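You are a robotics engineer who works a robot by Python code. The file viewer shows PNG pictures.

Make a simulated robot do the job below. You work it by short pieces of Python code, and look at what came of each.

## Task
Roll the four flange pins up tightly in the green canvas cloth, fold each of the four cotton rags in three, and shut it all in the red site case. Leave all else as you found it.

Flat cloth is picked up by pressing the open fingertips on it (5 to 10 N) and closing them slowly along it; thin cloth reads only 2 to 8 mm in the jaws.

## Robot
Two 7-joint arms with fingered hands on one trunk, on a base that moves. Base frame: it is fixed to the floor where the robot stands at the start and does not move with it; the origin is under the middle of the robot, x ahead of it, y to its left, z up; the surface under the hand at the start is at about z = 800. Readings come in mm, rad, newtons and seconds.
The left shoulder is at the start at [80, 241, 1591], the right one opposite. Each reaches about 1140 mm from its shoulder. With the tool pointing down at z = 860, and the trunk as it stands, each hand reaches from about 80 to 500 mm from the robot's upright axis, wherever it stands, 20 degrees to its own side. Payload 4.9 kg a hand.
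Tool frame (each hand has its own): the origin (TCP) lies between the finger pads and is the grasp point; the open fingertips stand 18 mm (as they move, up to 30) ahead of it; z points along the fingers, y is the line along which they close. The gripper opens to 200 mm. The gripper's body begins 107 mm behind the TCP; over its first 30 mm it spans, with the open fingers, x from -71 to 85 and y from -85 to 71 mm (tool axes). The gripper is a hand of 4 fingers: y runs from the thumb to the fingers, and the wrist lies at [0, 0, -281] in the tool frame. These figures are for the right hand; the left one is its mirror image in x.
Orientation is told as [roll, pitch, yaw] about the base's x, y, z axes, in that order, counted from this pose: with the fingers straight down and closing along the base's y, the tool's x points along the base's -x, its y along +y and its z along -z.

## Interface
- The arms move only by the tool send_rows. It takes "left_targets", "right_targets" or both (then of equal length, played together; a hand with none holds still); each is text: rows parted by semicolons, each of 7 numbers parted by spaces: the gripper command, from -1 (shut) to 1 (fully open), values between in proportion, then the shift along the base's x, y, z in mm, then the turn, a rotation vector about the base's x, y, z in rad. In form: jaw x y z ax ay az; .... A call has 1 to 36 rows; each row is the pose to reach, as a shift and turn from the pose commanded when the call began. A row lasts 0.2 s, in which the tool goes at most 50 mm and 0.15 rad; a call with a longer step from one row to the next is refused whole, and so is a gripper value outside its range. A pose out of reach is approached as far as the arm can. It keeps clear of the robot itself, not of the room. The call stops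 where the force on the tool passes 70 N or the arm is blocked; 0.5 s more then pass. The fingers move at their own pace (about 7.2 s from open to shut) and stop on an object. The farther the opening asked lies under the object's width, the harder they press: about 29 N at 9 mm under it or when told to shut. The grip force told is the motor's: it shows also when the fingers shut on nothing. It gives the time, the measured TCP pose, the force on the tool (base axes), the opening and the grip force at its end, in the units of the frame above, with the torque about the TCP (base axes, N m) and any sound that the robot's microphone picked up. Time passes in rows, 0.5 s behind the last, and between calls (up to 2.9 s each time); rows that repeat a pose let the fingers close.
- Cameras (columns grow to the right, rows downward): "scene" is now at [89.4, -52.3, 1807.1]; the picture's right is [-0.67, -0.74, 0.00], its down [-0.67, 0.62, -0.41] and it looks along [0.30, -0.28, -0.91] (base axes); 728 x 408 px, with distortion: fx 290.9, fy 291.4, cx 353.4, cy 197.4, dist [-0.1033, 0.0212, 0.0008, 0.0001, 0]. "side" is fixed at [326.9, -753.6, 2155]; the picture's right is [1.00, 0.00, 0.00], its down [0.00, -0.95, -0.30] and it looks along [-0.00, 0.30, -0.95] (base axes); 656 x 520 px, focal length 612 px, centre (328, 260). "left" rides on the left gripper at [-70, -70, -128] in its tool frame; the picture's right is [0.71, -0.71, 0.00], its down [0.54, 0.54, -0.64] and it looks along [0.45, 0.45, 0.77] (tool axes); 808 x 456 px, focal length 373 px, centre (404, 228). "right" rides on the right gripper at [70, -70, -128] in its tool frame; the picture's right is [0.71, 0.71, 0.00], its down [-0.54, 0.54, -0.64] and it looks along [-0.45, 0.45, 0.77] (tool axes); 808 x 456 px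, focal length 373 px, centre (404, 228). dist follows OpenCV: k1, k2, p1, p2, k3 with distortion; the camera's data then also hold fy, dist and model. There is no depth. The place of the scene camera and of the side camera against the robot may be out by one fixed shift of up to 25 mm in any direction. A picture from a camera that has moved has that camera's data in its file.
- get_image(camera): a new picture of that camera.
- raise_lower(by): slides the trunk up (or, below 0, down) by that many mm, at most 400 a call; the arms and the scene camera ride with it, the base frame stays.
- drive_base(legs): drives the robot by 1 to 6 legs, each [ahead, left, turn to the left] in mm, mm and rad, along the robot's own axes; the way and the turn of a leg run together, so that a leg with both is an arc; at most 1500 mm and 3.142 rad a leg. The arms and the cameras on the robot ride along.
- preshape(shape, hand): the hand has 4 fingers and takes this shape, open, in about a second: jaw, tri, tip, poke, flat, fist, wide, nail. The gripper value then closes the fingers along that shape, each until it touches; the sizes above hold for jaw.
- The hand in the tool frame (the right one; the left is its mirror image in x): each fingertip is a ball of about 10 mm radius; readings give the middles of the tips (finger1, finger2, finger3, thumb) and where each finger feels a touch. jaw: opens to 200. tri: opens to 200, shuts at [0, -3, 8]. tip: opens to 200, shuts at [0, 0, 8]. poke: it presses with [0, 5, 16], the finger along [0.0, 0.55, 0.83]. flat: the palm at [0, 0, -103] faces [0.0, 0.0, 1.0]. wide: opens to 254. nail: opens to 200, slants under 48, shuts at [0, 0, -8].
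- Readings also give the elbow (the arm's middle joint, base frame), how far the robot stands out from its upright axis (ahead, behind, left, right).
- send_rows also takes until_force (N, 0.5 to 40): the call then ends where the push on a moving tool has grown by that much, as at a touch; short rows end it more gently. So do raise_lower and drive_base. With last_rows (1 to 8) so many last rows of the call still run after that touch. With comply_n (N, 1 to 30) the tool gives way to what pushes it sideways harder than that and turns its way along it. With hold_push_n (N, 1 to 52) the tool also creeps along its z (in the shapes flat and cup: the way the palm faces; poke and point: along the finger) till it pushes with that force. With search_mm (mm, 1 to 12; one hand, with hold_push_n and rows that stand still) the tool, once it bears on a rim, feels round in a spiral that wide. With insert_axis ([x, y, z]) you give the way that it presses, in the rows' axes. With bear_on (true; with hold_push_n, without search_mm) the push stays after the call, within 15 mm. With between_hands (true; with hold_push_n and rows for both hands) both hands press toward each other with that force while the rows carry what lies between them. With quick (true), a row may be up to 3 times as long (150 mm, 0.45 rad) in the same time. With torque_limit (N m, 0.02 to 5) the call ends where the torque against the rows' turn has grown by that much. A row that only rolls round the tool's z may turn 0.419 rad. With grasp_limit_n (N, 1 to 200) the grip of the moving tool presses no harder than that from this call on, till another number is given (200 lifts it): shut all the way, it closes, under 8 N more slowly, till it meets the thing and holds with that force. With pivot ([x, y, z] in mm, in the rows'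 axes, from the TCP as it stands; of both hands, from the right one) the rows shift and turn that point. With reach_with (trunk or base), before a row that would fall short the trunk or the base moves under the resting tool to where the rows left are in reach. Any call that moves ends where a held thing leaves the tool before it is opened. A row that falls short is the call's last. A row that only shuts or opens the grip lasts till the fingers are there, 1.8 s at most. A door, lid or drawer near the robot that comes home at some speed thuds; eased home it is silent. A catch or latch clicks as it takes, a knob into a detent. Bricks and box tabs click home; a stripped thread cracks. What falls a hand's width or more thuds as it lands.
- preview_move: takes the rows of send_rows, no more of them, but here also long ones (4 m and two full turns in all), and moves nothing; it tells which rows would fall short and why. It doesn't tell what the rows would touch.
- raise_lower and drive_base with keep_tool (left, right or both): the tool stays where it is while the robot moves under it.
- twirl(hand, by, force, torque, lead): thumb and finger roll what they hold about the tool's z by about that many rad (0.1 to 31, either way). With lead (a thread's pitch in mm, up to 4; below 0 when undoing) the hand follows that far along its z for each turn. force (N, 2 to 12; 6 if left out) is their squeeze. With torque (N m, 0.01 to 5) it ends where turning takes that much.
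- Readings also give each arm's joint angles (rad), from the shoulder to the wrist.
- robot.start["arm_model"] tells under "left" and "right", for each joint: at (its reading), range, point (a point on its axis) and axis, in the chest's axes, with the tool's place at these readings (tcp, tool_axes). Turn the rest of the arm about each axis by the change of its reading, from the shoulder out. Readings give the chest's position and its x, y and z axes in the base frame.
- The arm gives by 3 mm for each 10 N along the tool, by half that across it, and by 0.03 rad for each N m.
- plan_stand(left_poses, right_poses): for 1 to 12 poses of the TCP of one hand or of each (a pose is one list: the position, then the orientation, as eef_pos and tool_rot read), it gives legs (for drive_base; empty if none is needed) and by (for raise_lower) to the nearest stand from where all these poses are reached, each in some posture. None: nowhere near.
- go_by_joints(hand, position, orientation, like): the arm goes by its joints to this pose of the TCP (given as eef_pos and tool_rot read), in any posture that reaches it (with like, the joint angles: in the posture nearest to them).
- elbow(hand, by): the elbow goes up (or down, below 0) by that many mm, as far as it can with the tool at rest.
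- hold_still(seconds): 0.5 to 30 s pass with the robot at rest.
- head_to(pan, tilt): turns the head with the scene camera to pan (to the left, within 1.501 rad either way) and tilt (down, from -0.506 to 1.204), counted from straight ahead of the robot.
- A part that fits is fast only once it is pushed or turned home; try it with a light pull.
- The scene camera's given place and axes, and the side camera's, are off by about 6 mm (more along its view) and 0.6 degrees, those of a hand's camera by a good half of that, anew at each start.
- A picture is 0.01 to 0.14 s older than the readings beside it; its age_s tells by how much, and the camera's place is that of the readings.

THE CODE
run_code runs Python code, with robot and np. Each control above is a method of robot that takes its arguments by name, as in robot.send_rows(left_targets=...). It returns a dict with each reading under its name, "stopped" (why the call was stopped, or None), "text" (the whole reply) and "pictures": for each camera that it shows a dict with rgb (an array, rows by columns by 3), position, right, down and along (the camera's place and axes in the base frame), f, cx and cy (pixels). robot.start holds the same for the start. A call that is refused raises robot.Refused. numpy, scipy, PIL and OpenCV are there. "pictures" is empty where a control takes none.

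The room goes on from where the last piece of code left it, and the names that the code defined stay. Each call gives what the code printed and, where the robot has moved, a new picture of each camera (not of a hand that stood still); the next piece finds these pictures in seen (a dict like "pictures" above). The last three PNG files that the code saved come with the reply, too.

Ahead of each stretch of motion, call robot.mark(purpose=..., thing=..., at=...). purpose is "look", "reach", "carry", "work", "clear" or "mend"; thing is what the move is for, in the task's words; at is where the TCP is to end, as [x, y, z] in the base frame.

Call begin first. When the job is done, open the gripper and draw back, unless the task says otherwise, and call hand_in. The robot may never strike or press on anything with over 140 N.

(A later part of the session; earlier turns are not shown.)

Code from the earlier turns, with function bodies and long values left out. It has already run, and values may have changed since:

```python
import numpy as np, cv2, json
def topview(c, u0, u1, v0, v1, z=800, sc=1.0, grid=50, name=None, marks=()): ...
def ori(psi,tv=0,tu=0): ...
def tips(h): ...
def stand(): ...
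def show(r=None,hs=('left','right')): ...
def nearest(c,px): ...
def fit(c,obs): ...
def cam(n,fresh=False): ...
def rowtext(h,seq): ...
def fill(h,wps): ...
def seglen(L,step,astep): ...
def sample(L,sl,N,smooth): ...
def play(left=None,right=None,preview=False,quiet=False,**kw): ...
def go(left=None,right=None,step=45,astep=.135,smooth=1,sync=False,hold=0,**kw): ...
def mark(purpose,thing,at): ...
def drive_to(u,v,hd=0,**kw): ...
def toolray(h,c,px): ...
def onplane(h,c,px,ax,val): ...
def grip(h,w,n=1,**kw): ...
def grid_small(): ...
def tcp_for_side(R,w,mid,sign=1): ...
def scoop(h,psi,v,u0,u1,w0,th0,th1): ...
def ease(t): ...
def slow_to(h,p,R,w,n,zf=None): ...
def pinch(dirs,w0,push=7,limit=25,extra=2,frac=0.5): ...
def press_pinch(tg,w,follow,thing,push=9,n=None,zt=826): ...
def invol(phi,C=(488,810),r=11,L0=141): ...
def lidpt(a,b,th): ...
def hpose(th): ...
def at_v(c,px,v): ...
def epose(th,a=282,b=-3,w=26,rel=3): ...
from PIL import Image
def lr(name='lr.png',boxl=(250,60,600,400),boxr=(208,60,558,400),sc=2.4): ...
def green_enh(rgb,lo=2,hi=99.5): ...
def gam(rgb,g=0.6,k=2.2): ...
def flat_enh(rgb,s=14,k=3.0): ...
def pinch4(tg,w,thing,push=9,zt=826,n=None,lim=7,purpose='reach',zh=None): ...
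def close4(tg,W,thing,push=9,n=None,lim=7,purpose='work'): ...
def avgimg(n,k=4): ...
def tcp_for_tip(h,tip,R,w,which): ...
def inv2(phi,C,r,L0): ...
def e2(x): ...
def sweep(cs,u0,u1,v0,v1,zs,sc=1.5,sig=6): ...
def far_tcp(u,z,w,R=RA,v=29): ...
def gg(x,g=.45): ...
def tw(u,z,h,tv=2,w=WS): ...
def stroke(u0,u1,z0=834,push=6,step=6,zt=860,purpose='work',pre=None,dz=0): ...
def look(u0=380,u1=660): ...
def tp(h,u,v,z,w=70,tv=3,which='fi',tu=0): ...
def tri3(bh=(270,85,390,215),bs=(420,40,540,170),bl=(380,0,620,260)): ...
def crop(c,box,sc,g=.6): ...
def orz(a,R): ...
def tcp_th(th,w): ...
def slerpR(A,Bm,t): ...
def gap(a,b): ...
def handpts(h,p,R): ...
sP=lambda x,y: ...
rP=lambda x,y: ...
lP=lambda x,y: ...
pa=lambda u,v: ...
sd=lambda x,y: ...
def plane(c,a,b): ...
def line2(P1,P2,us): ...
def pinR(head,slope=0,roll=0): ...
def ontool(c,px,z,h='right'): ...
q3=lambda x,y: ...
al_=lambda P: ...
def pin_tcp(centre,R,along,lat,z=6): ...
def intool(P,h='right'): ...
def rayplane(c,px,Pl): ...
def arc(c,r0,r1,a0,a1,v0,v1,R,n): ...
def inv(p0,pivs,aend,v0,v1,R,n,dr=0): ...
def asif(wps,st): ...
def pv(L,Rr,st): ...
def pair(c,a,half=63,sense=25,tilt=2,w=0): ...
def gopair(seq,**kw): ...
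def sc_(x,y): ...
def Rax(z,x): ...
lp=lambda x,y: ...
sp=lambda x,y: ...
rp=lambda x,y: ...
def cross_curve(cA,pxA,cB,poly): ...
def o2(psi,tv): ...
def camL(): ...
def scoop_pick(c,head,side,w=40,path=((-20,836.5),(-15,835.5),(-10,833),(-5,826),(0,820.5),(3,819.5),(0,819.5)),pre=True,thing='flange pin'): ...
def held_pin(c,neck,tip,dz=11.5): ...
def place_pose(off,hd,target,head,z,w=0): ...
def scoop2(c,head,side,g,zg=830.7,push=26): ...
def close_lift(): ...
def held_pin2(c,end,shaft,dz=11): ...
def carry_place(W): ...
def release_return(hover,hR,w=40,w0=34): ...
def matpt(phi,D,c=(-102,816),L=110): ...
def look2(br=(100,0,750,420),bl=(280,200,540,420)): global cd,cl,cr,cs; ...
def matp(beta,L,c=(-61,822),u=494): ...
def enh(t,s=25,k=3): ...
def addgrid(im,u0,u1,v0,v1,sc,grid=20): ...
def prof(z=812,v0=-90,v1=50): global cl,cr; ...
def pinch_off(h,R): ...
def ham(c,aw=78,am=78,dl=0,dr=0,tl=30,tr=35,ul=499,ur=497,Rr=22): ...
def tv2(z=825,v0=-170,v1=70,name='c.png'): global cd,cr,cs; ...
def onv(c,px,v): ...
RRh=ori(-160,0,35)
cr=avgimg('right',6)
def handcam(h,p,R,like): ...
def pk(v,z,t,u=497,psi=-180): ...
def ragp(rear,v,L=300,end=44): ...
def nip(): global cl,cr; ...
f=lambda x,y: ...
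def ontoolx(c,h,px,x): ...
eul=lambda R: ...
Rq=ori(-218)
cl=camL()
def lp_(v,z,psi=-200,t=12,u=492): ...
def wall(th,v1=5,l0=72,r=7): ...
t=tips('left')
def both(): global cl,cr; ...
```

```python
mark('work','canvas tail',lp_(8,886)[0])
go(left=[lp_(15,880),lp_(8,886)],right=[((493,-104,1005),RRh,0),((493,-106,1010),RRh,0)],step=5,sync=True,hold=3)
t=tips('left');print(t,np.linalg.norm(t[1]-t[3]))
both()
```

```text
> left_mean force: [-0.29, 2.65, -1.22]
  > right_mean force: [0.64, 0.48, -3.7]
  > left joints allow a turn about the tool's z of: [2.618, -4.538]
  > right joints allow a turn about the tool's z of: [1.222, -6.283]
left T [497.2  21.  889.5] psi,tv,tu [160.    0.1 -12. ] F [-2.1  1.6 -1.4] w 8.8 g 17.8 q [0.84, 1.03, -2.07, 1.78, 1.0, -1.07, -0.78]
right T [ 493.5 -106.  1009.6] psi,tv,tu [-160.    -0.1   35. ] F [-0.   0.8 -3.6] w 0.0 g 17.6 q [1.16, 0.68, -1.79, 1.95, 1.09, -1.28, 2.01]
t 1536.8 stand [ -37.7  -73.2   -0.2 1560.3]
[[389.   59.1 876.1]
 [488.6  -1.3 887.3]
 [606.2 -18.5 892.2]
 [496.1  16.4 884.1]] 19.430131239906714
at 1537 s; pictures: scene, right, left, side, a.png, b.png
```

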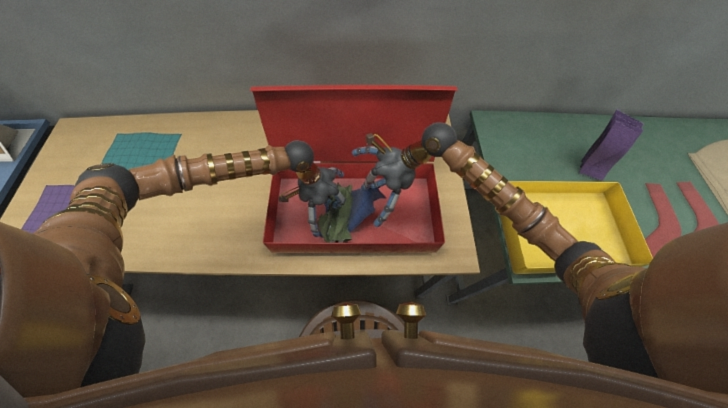

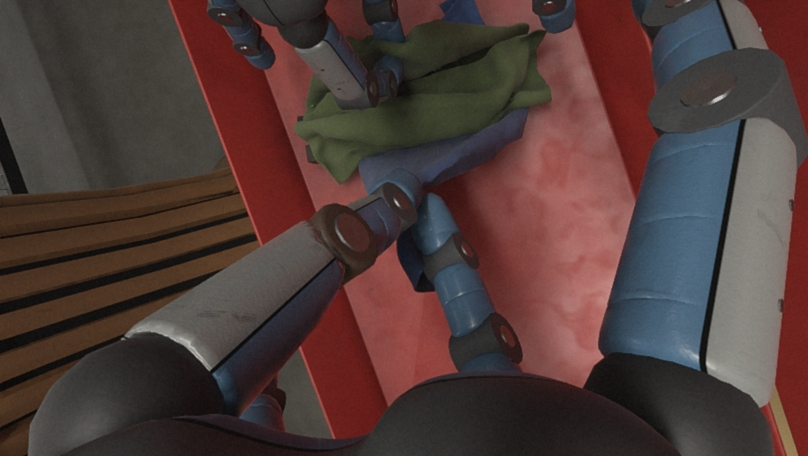

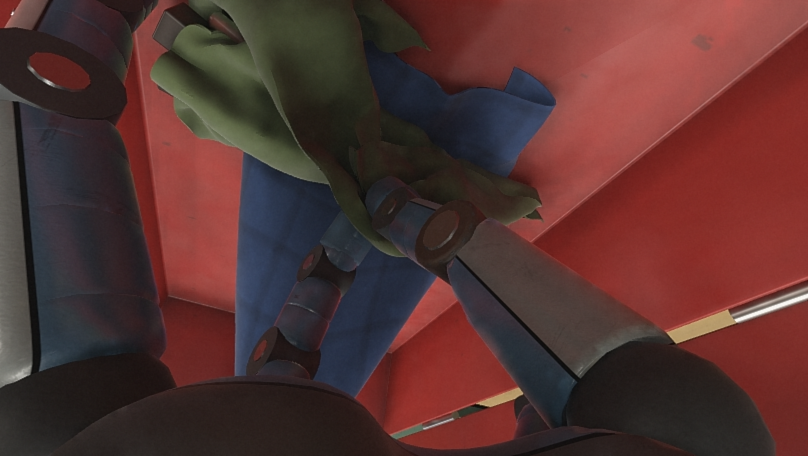

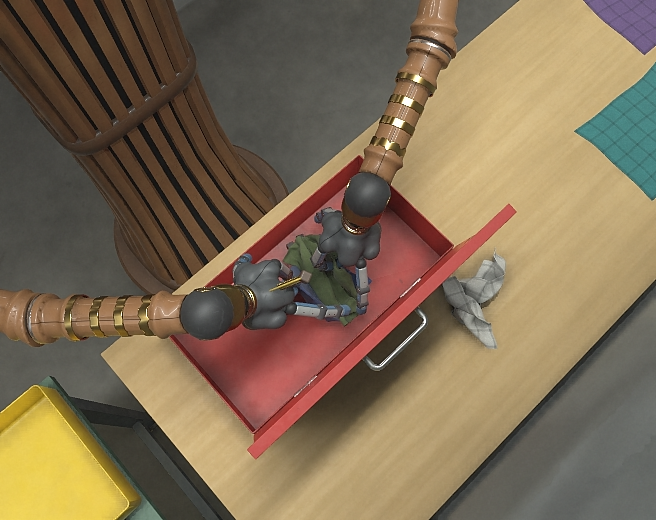

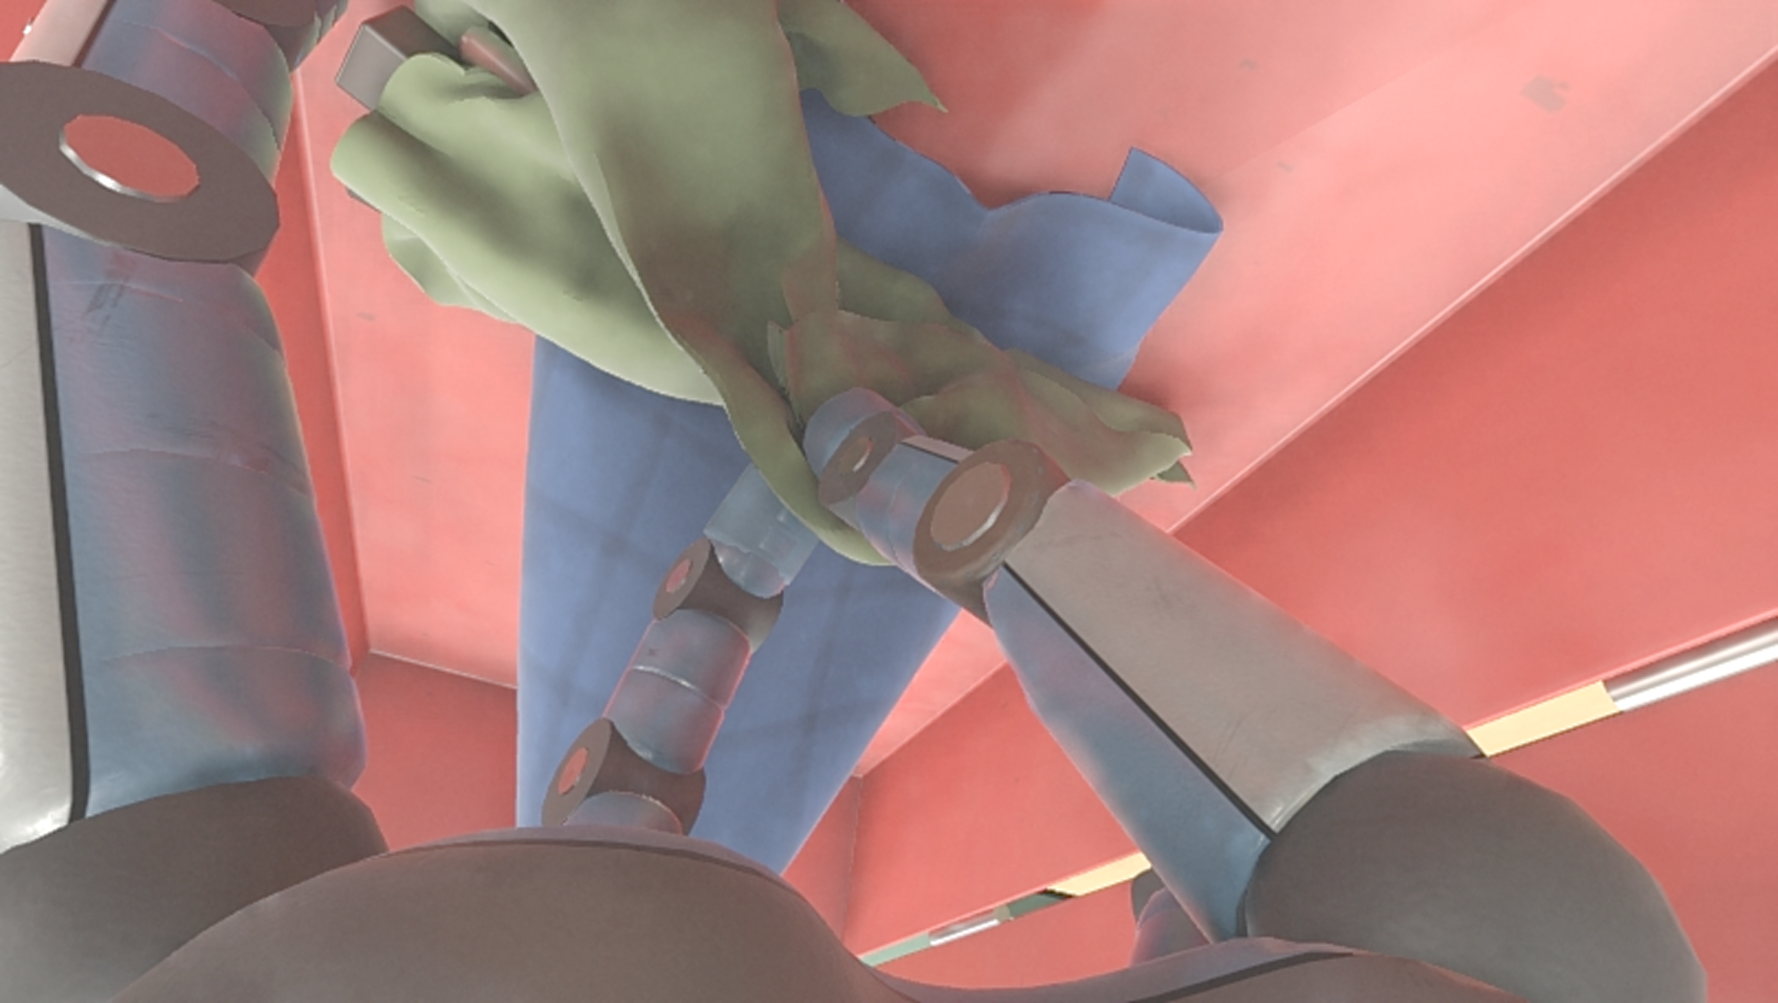

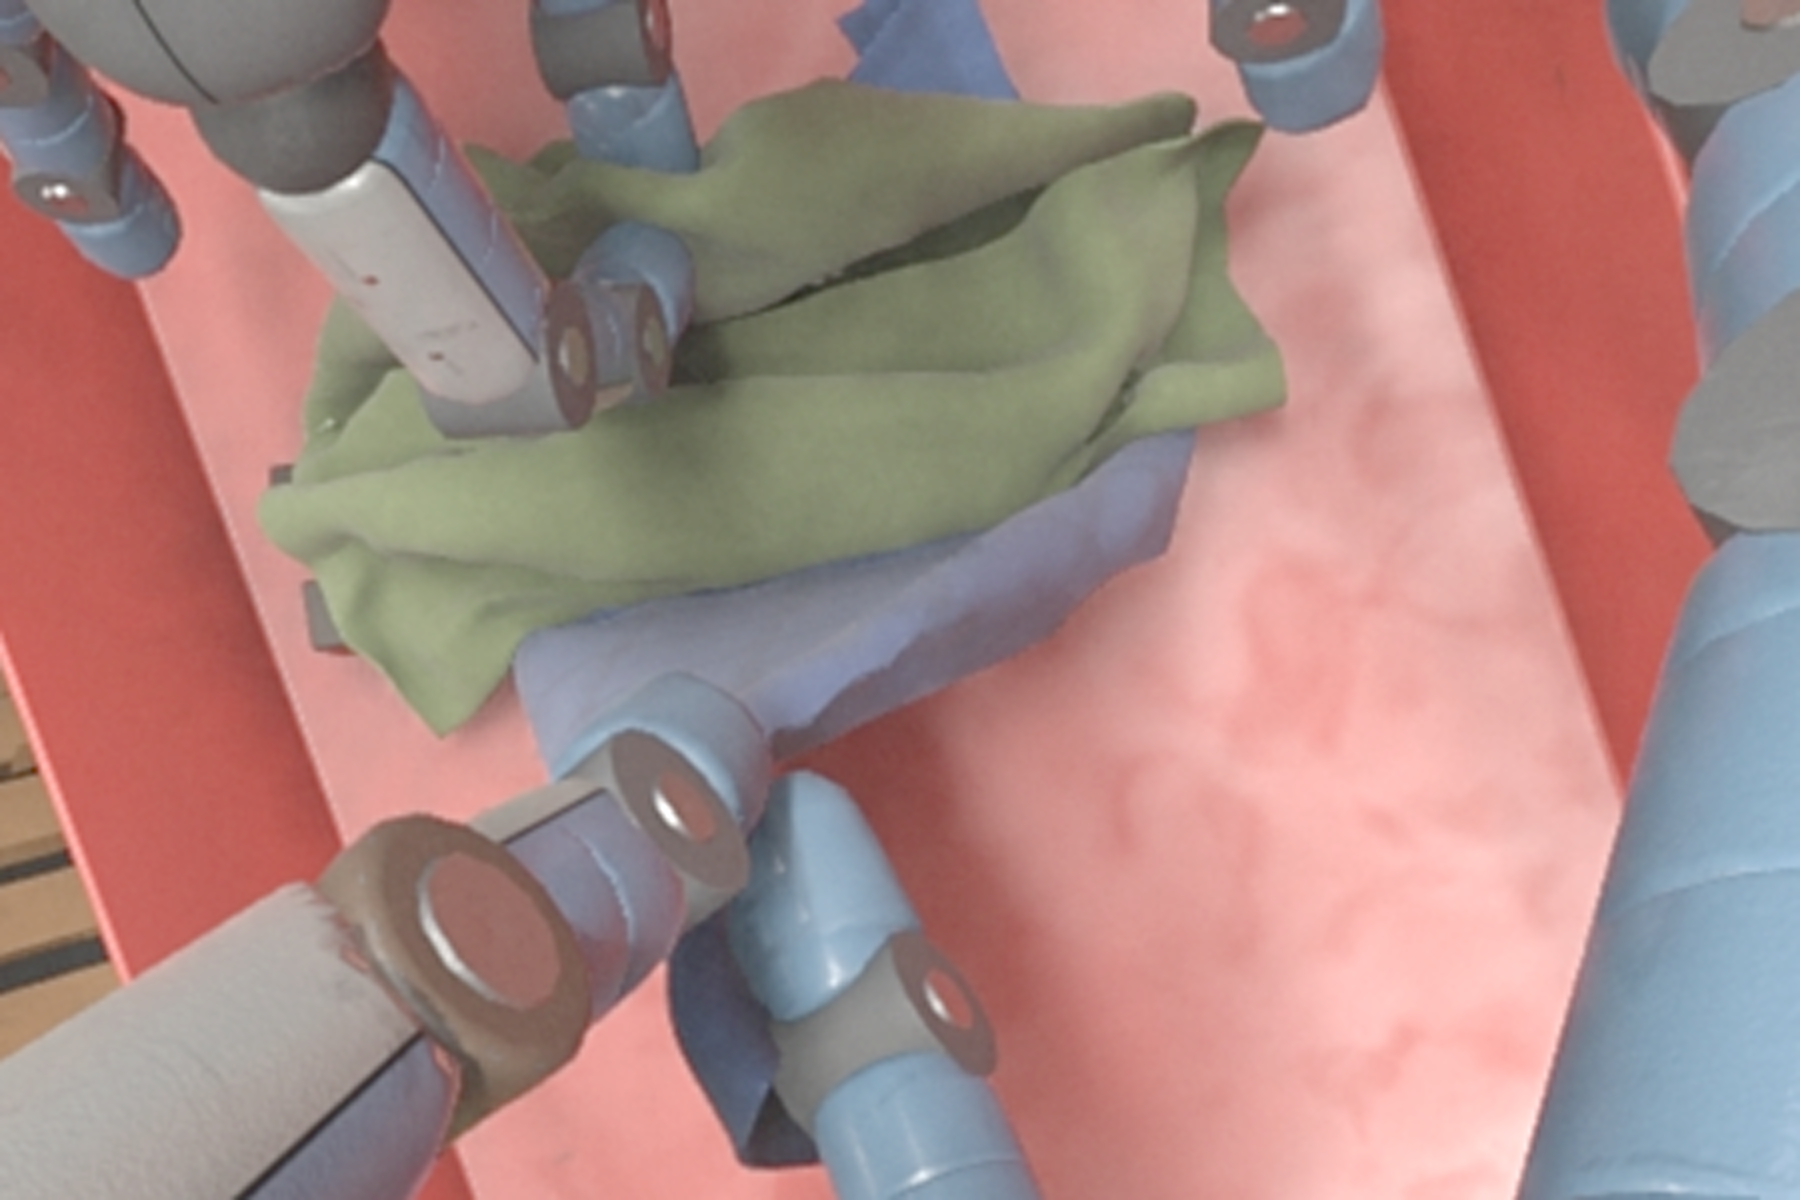

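```python
mark('work','canvas roll',(493,-90,1026))
go(left=[lp_(17,873)],right=[((493,-91,1025),RRh,0)],step=4,sync=True,hold=3)
t=tips('left');print(np.linalg.norm(t[1]-t[3]))
both()
```

```text
> left_mean force: [0.07, 0.87, -0.38]
  > right_mean force: [0.32, 0.03, -3.04]
  > left joints allow a turn about the tool's z of: [2.618, -4.538]
  > right joints allow a turn about the tool's z of: [1.222, -6.283]
left T [496.7  30.5 876.8] psi,tv,tu [160.1  -0.  -12.1] F [-0.5  0.6 -0.4] w 8.8 g 17.8 q [0.86, 1.03, -2.09, 1.76, 1.0, -1.05, -0.8]
right T [ 492.3  -90.9 1025.2] psi,tv,tu [-160.    -0.2   34.9] F [-0.1  0.2 -3. ] w 0.0 g 17.8 q [1.12, 0.69, -1.77, 1.98, 1.08, -1.29, 2.07]
t 1539.2 stand [ -37.7  -73.2   -0.2 1559.7]
19.43013123990672
at 1540 s; pictures: scene, right, left, side, a.png, b.png
```

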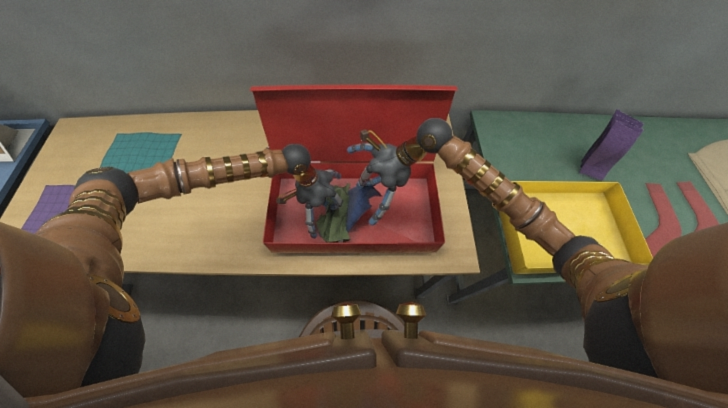

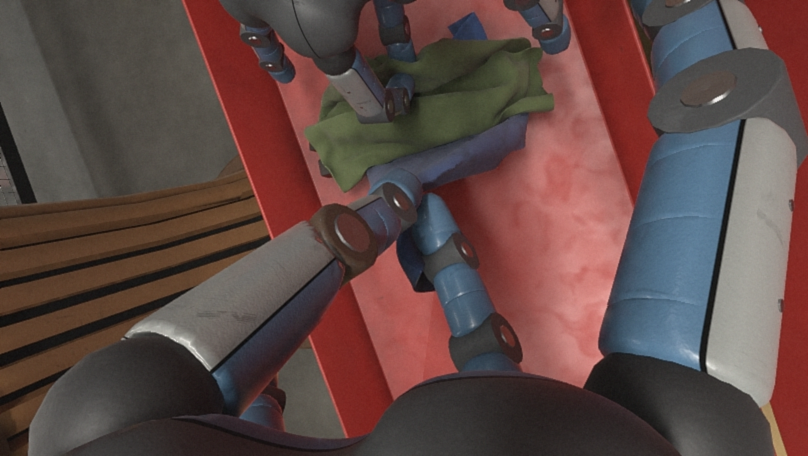

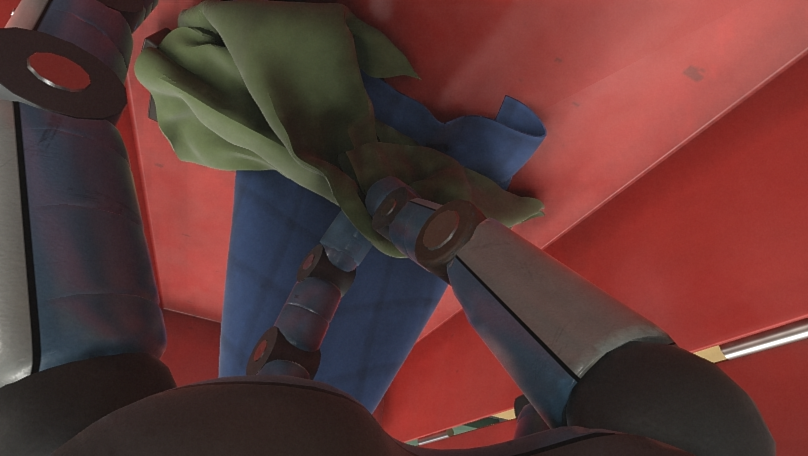

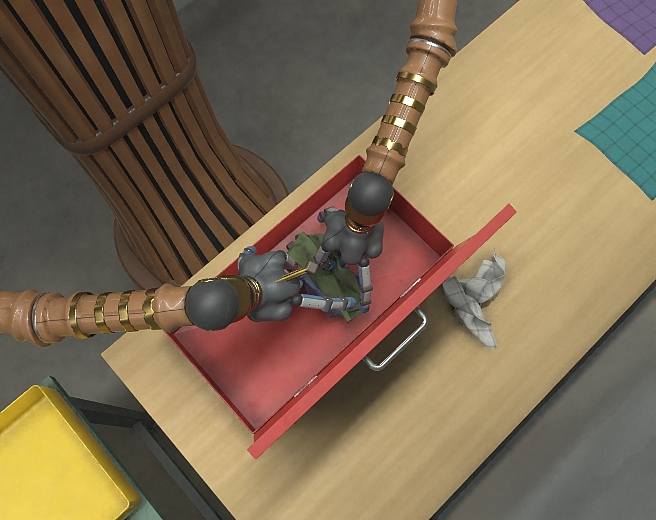

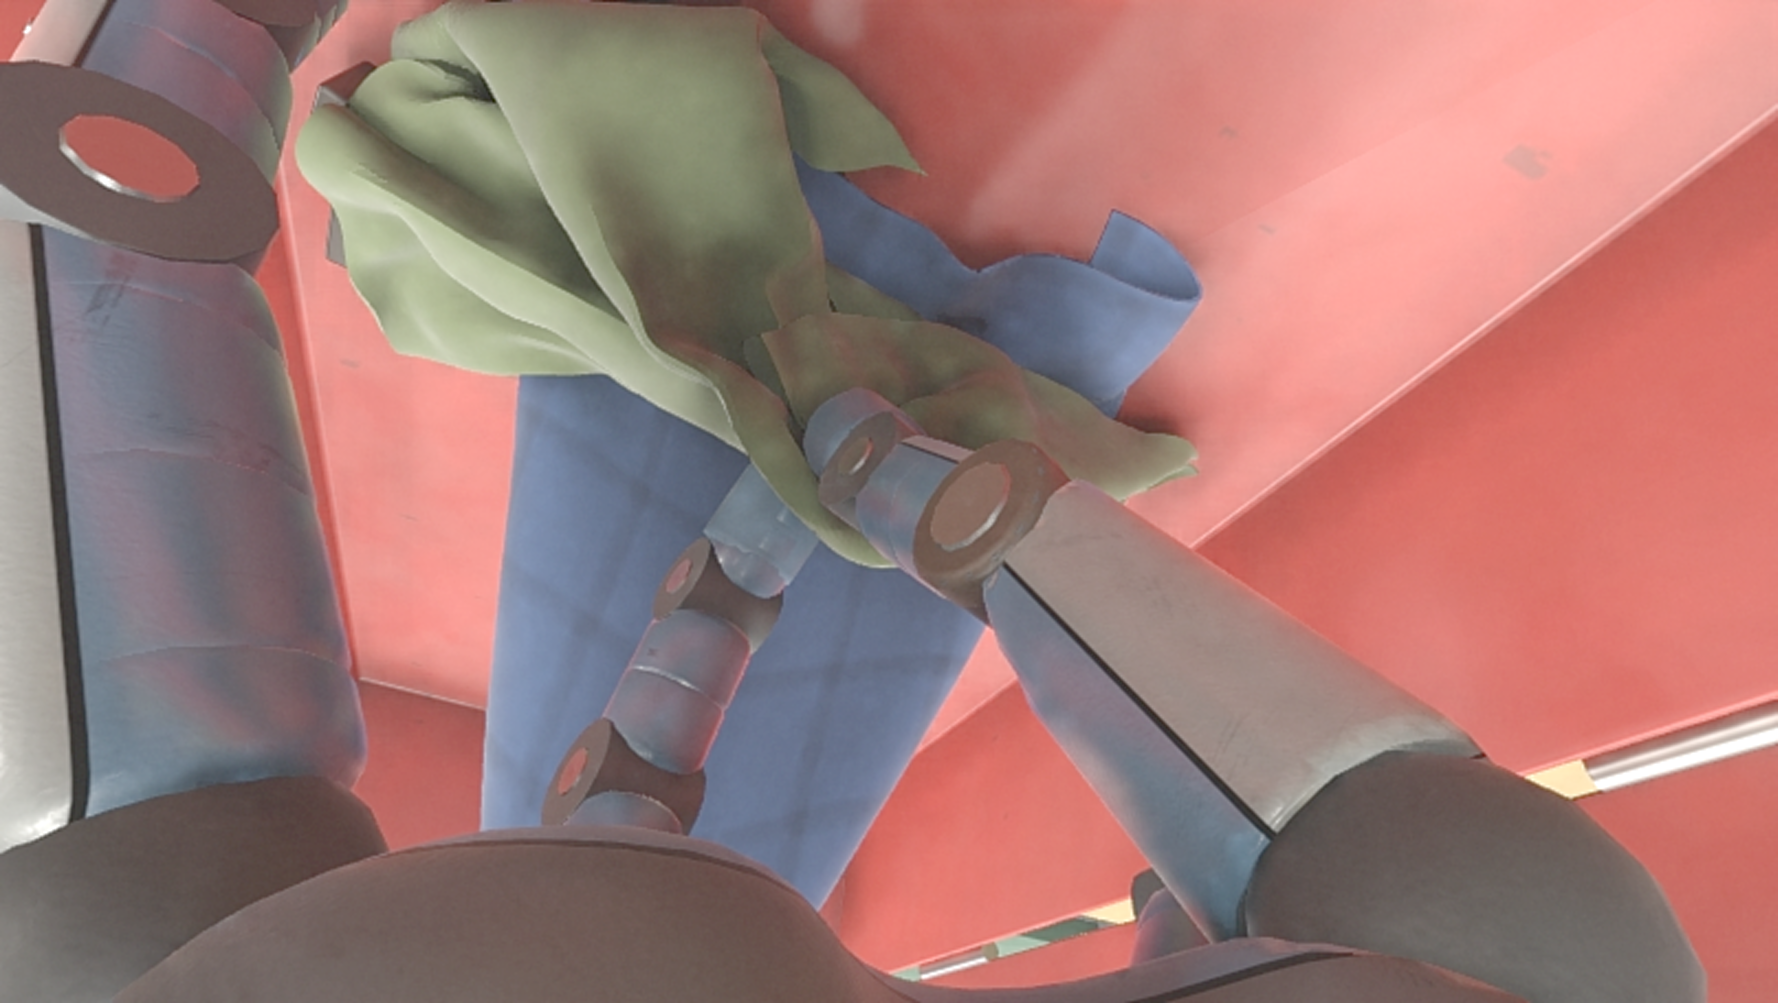

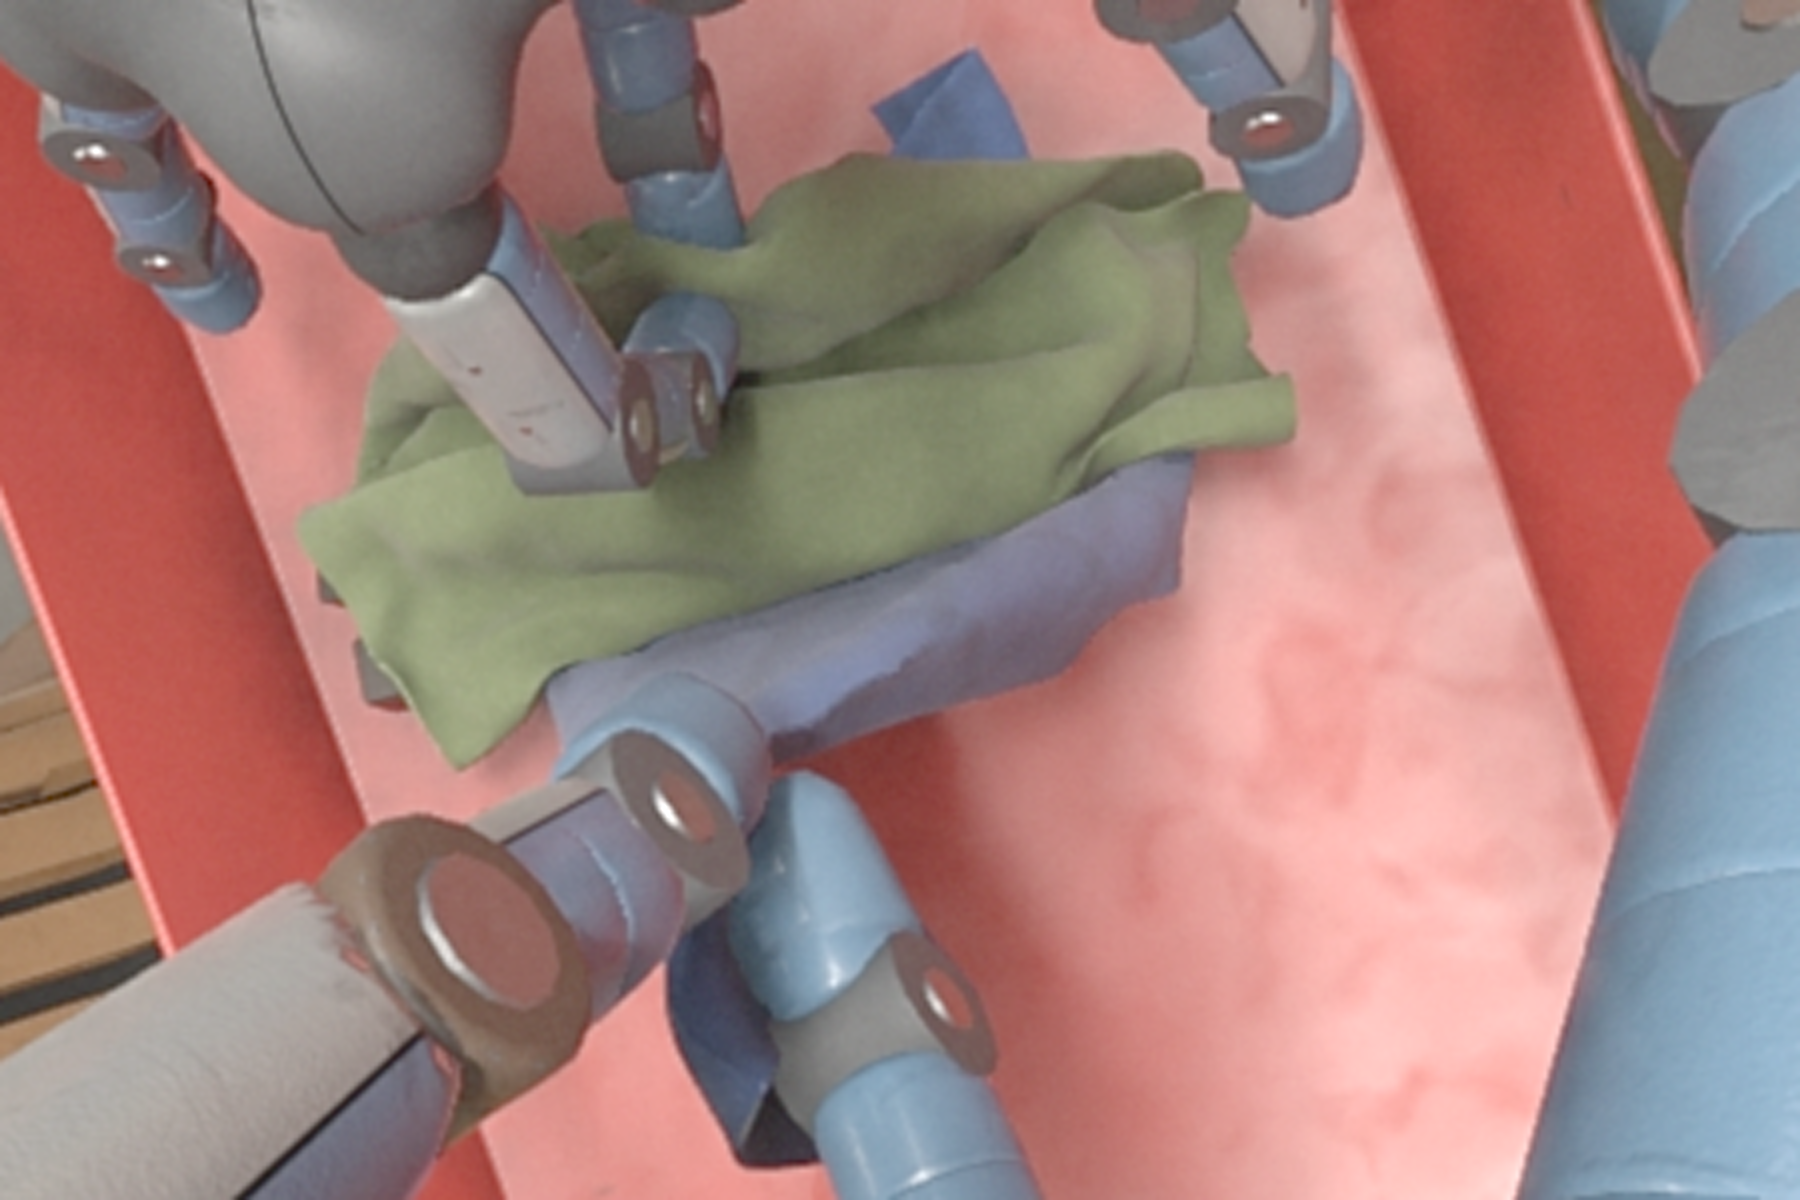

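```python
mark('work','canvas roll',(493,-68,1043))
go(left=[lp_(27,865)],right=[((493,-68,1043),RRh,0)],step=4,sync=True,hold=3)
t=tips('left');print(np.linalg.norm(t[1]-t[3]))
both()
```

```text
> left_mean force: [-0.89, -0.68, -1.26]
  > right_mean force: [-0.11, -0.28, -3.77]
  > left joints allow a turn about the tool's z of: [2.618, -4.712]
  > right joints allow a turn about the tool's z of: [1.222, -6.283]
left T [497.3  40.5 869.1] psi,tv,tu [160.1  -0.  -12.1] F [-0.1 -1.1 -1.2] w 8.8 g 18.3 q [0.88, 1.02, -2.1, 1.74, 1.0, -1.04, -0.83]
right T [ 492.8  -67.9 1042.5] psi,tv,tu [-159.6    0.1   34.9] F [ 0.1 -0.5 -3.7] w 0.0 g 17.9 q [1.04, 0.69, -1.72, 1.99, 1.07, -1.32, 2.12]
t 1542.7 stand [ -37.7  -73.2   -0.2 1559.7]
19.430131239906764
at 1543 s; pictures: scene, right, left, side, a.png, b.png
```

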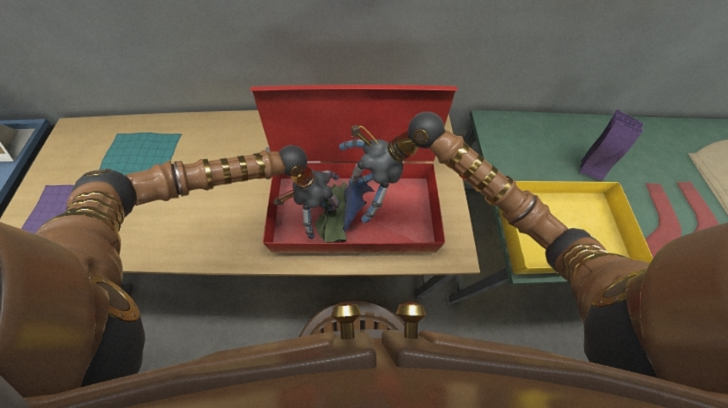

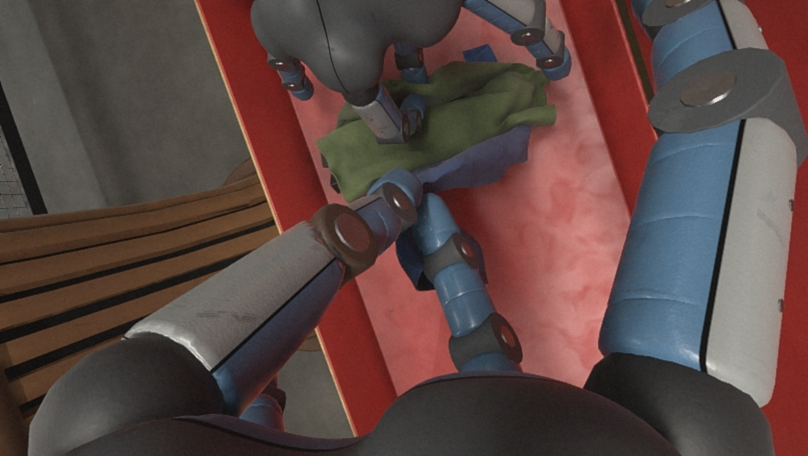

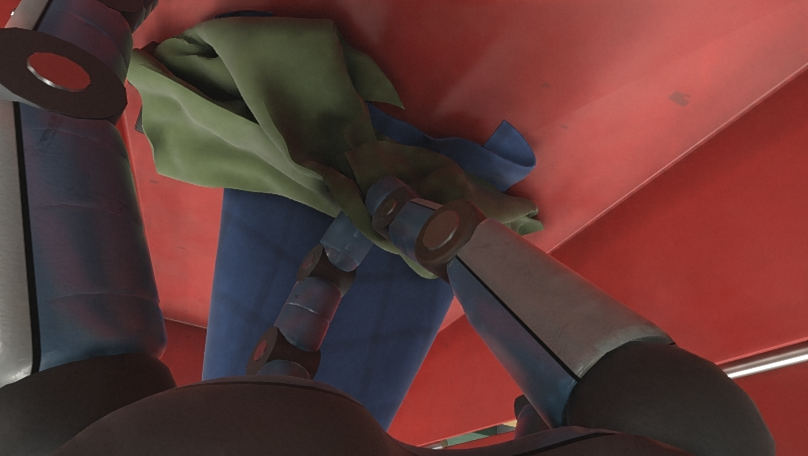

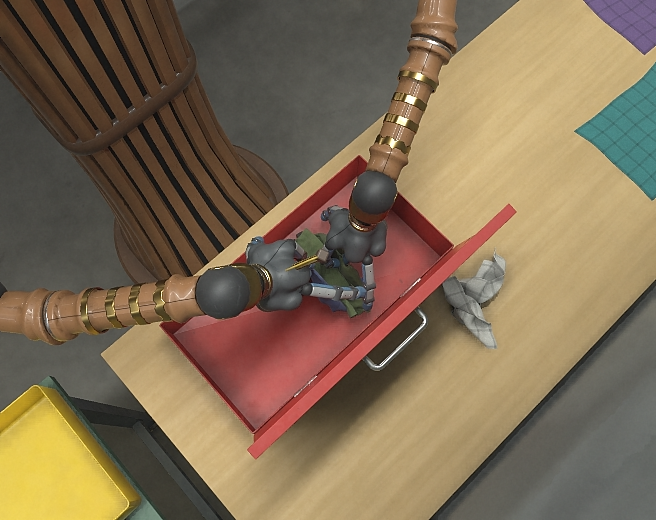

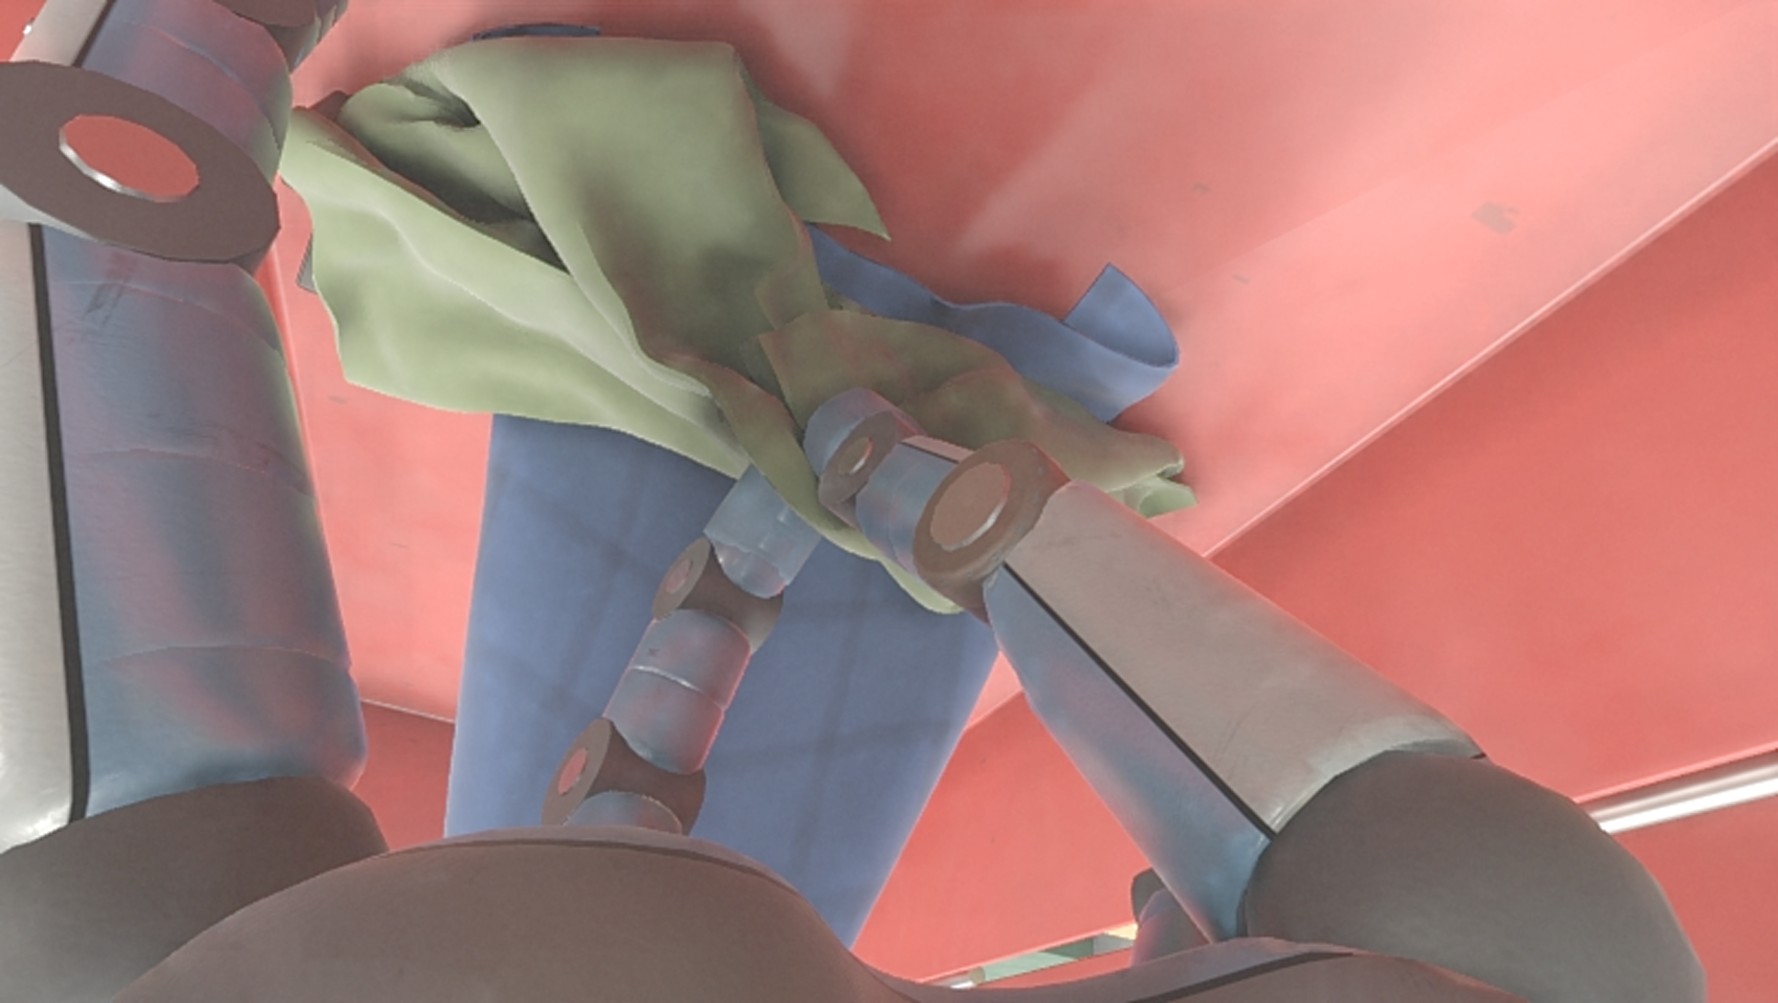

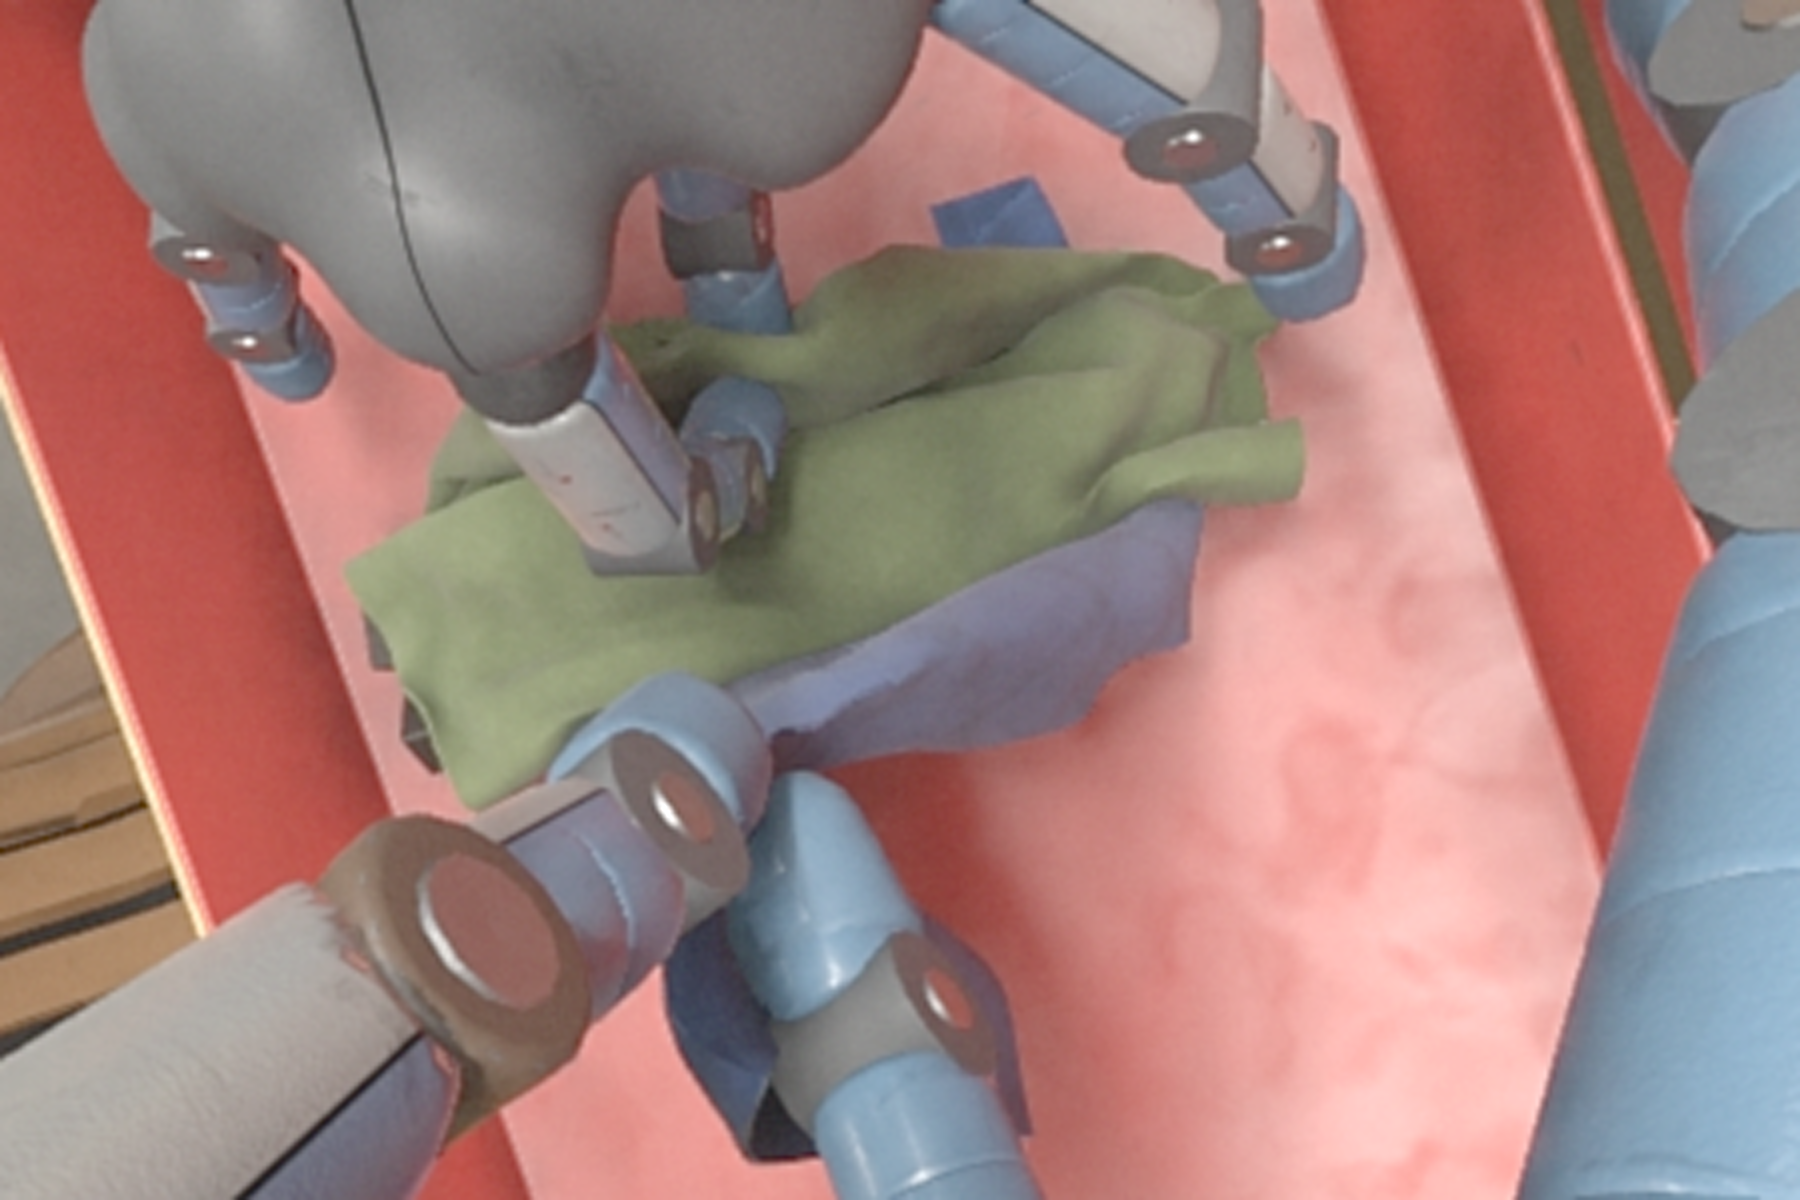

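```python
mark('work','canvas roll',(493,-38,1065))
go(left=[lp_(48,850)],right=[((493,-38,1065),RRh,0)],step=4,sync=True,hold=3)
t=tips('left');print(np.linalg.norm(t[1]-t[3]))
both()
```

```text
> left_mean force: [-0.93, 0.38, -0.12]
  > right_mean force: [-0.01, 0.08, -4.19]
  > left joints allow a turn about the tool's z of: [2.443, -5.585]
  > right joints allow a turn about the tool's z of: [1.047, -6.283]
left T [496.4  61.7 853.5] psi,tv,tu [160.1  -0.  -12.1] F [-1.  -0.3  0. ] w 8.8 g 18.2 q [0.9, 1.03, -2.13, 1.71, 1.01, -0.99, -0.86]
right T [ 493.4  -38.1 1064.9] psi,tv,tu [-160.2   -0.    35.2] F [-0.1  0.1 -4.1] w 0.0 g 18.3 q [0.96, 0.68, -1.66, 2.01, 1.05, -1.34, 2.2]
t 1545.9 stand [ -37.7  -73.2   -0.2 1559.6]
19.430131239906704
at 1546 s; pictures: scene, right, left, side, a.png, b.png
```

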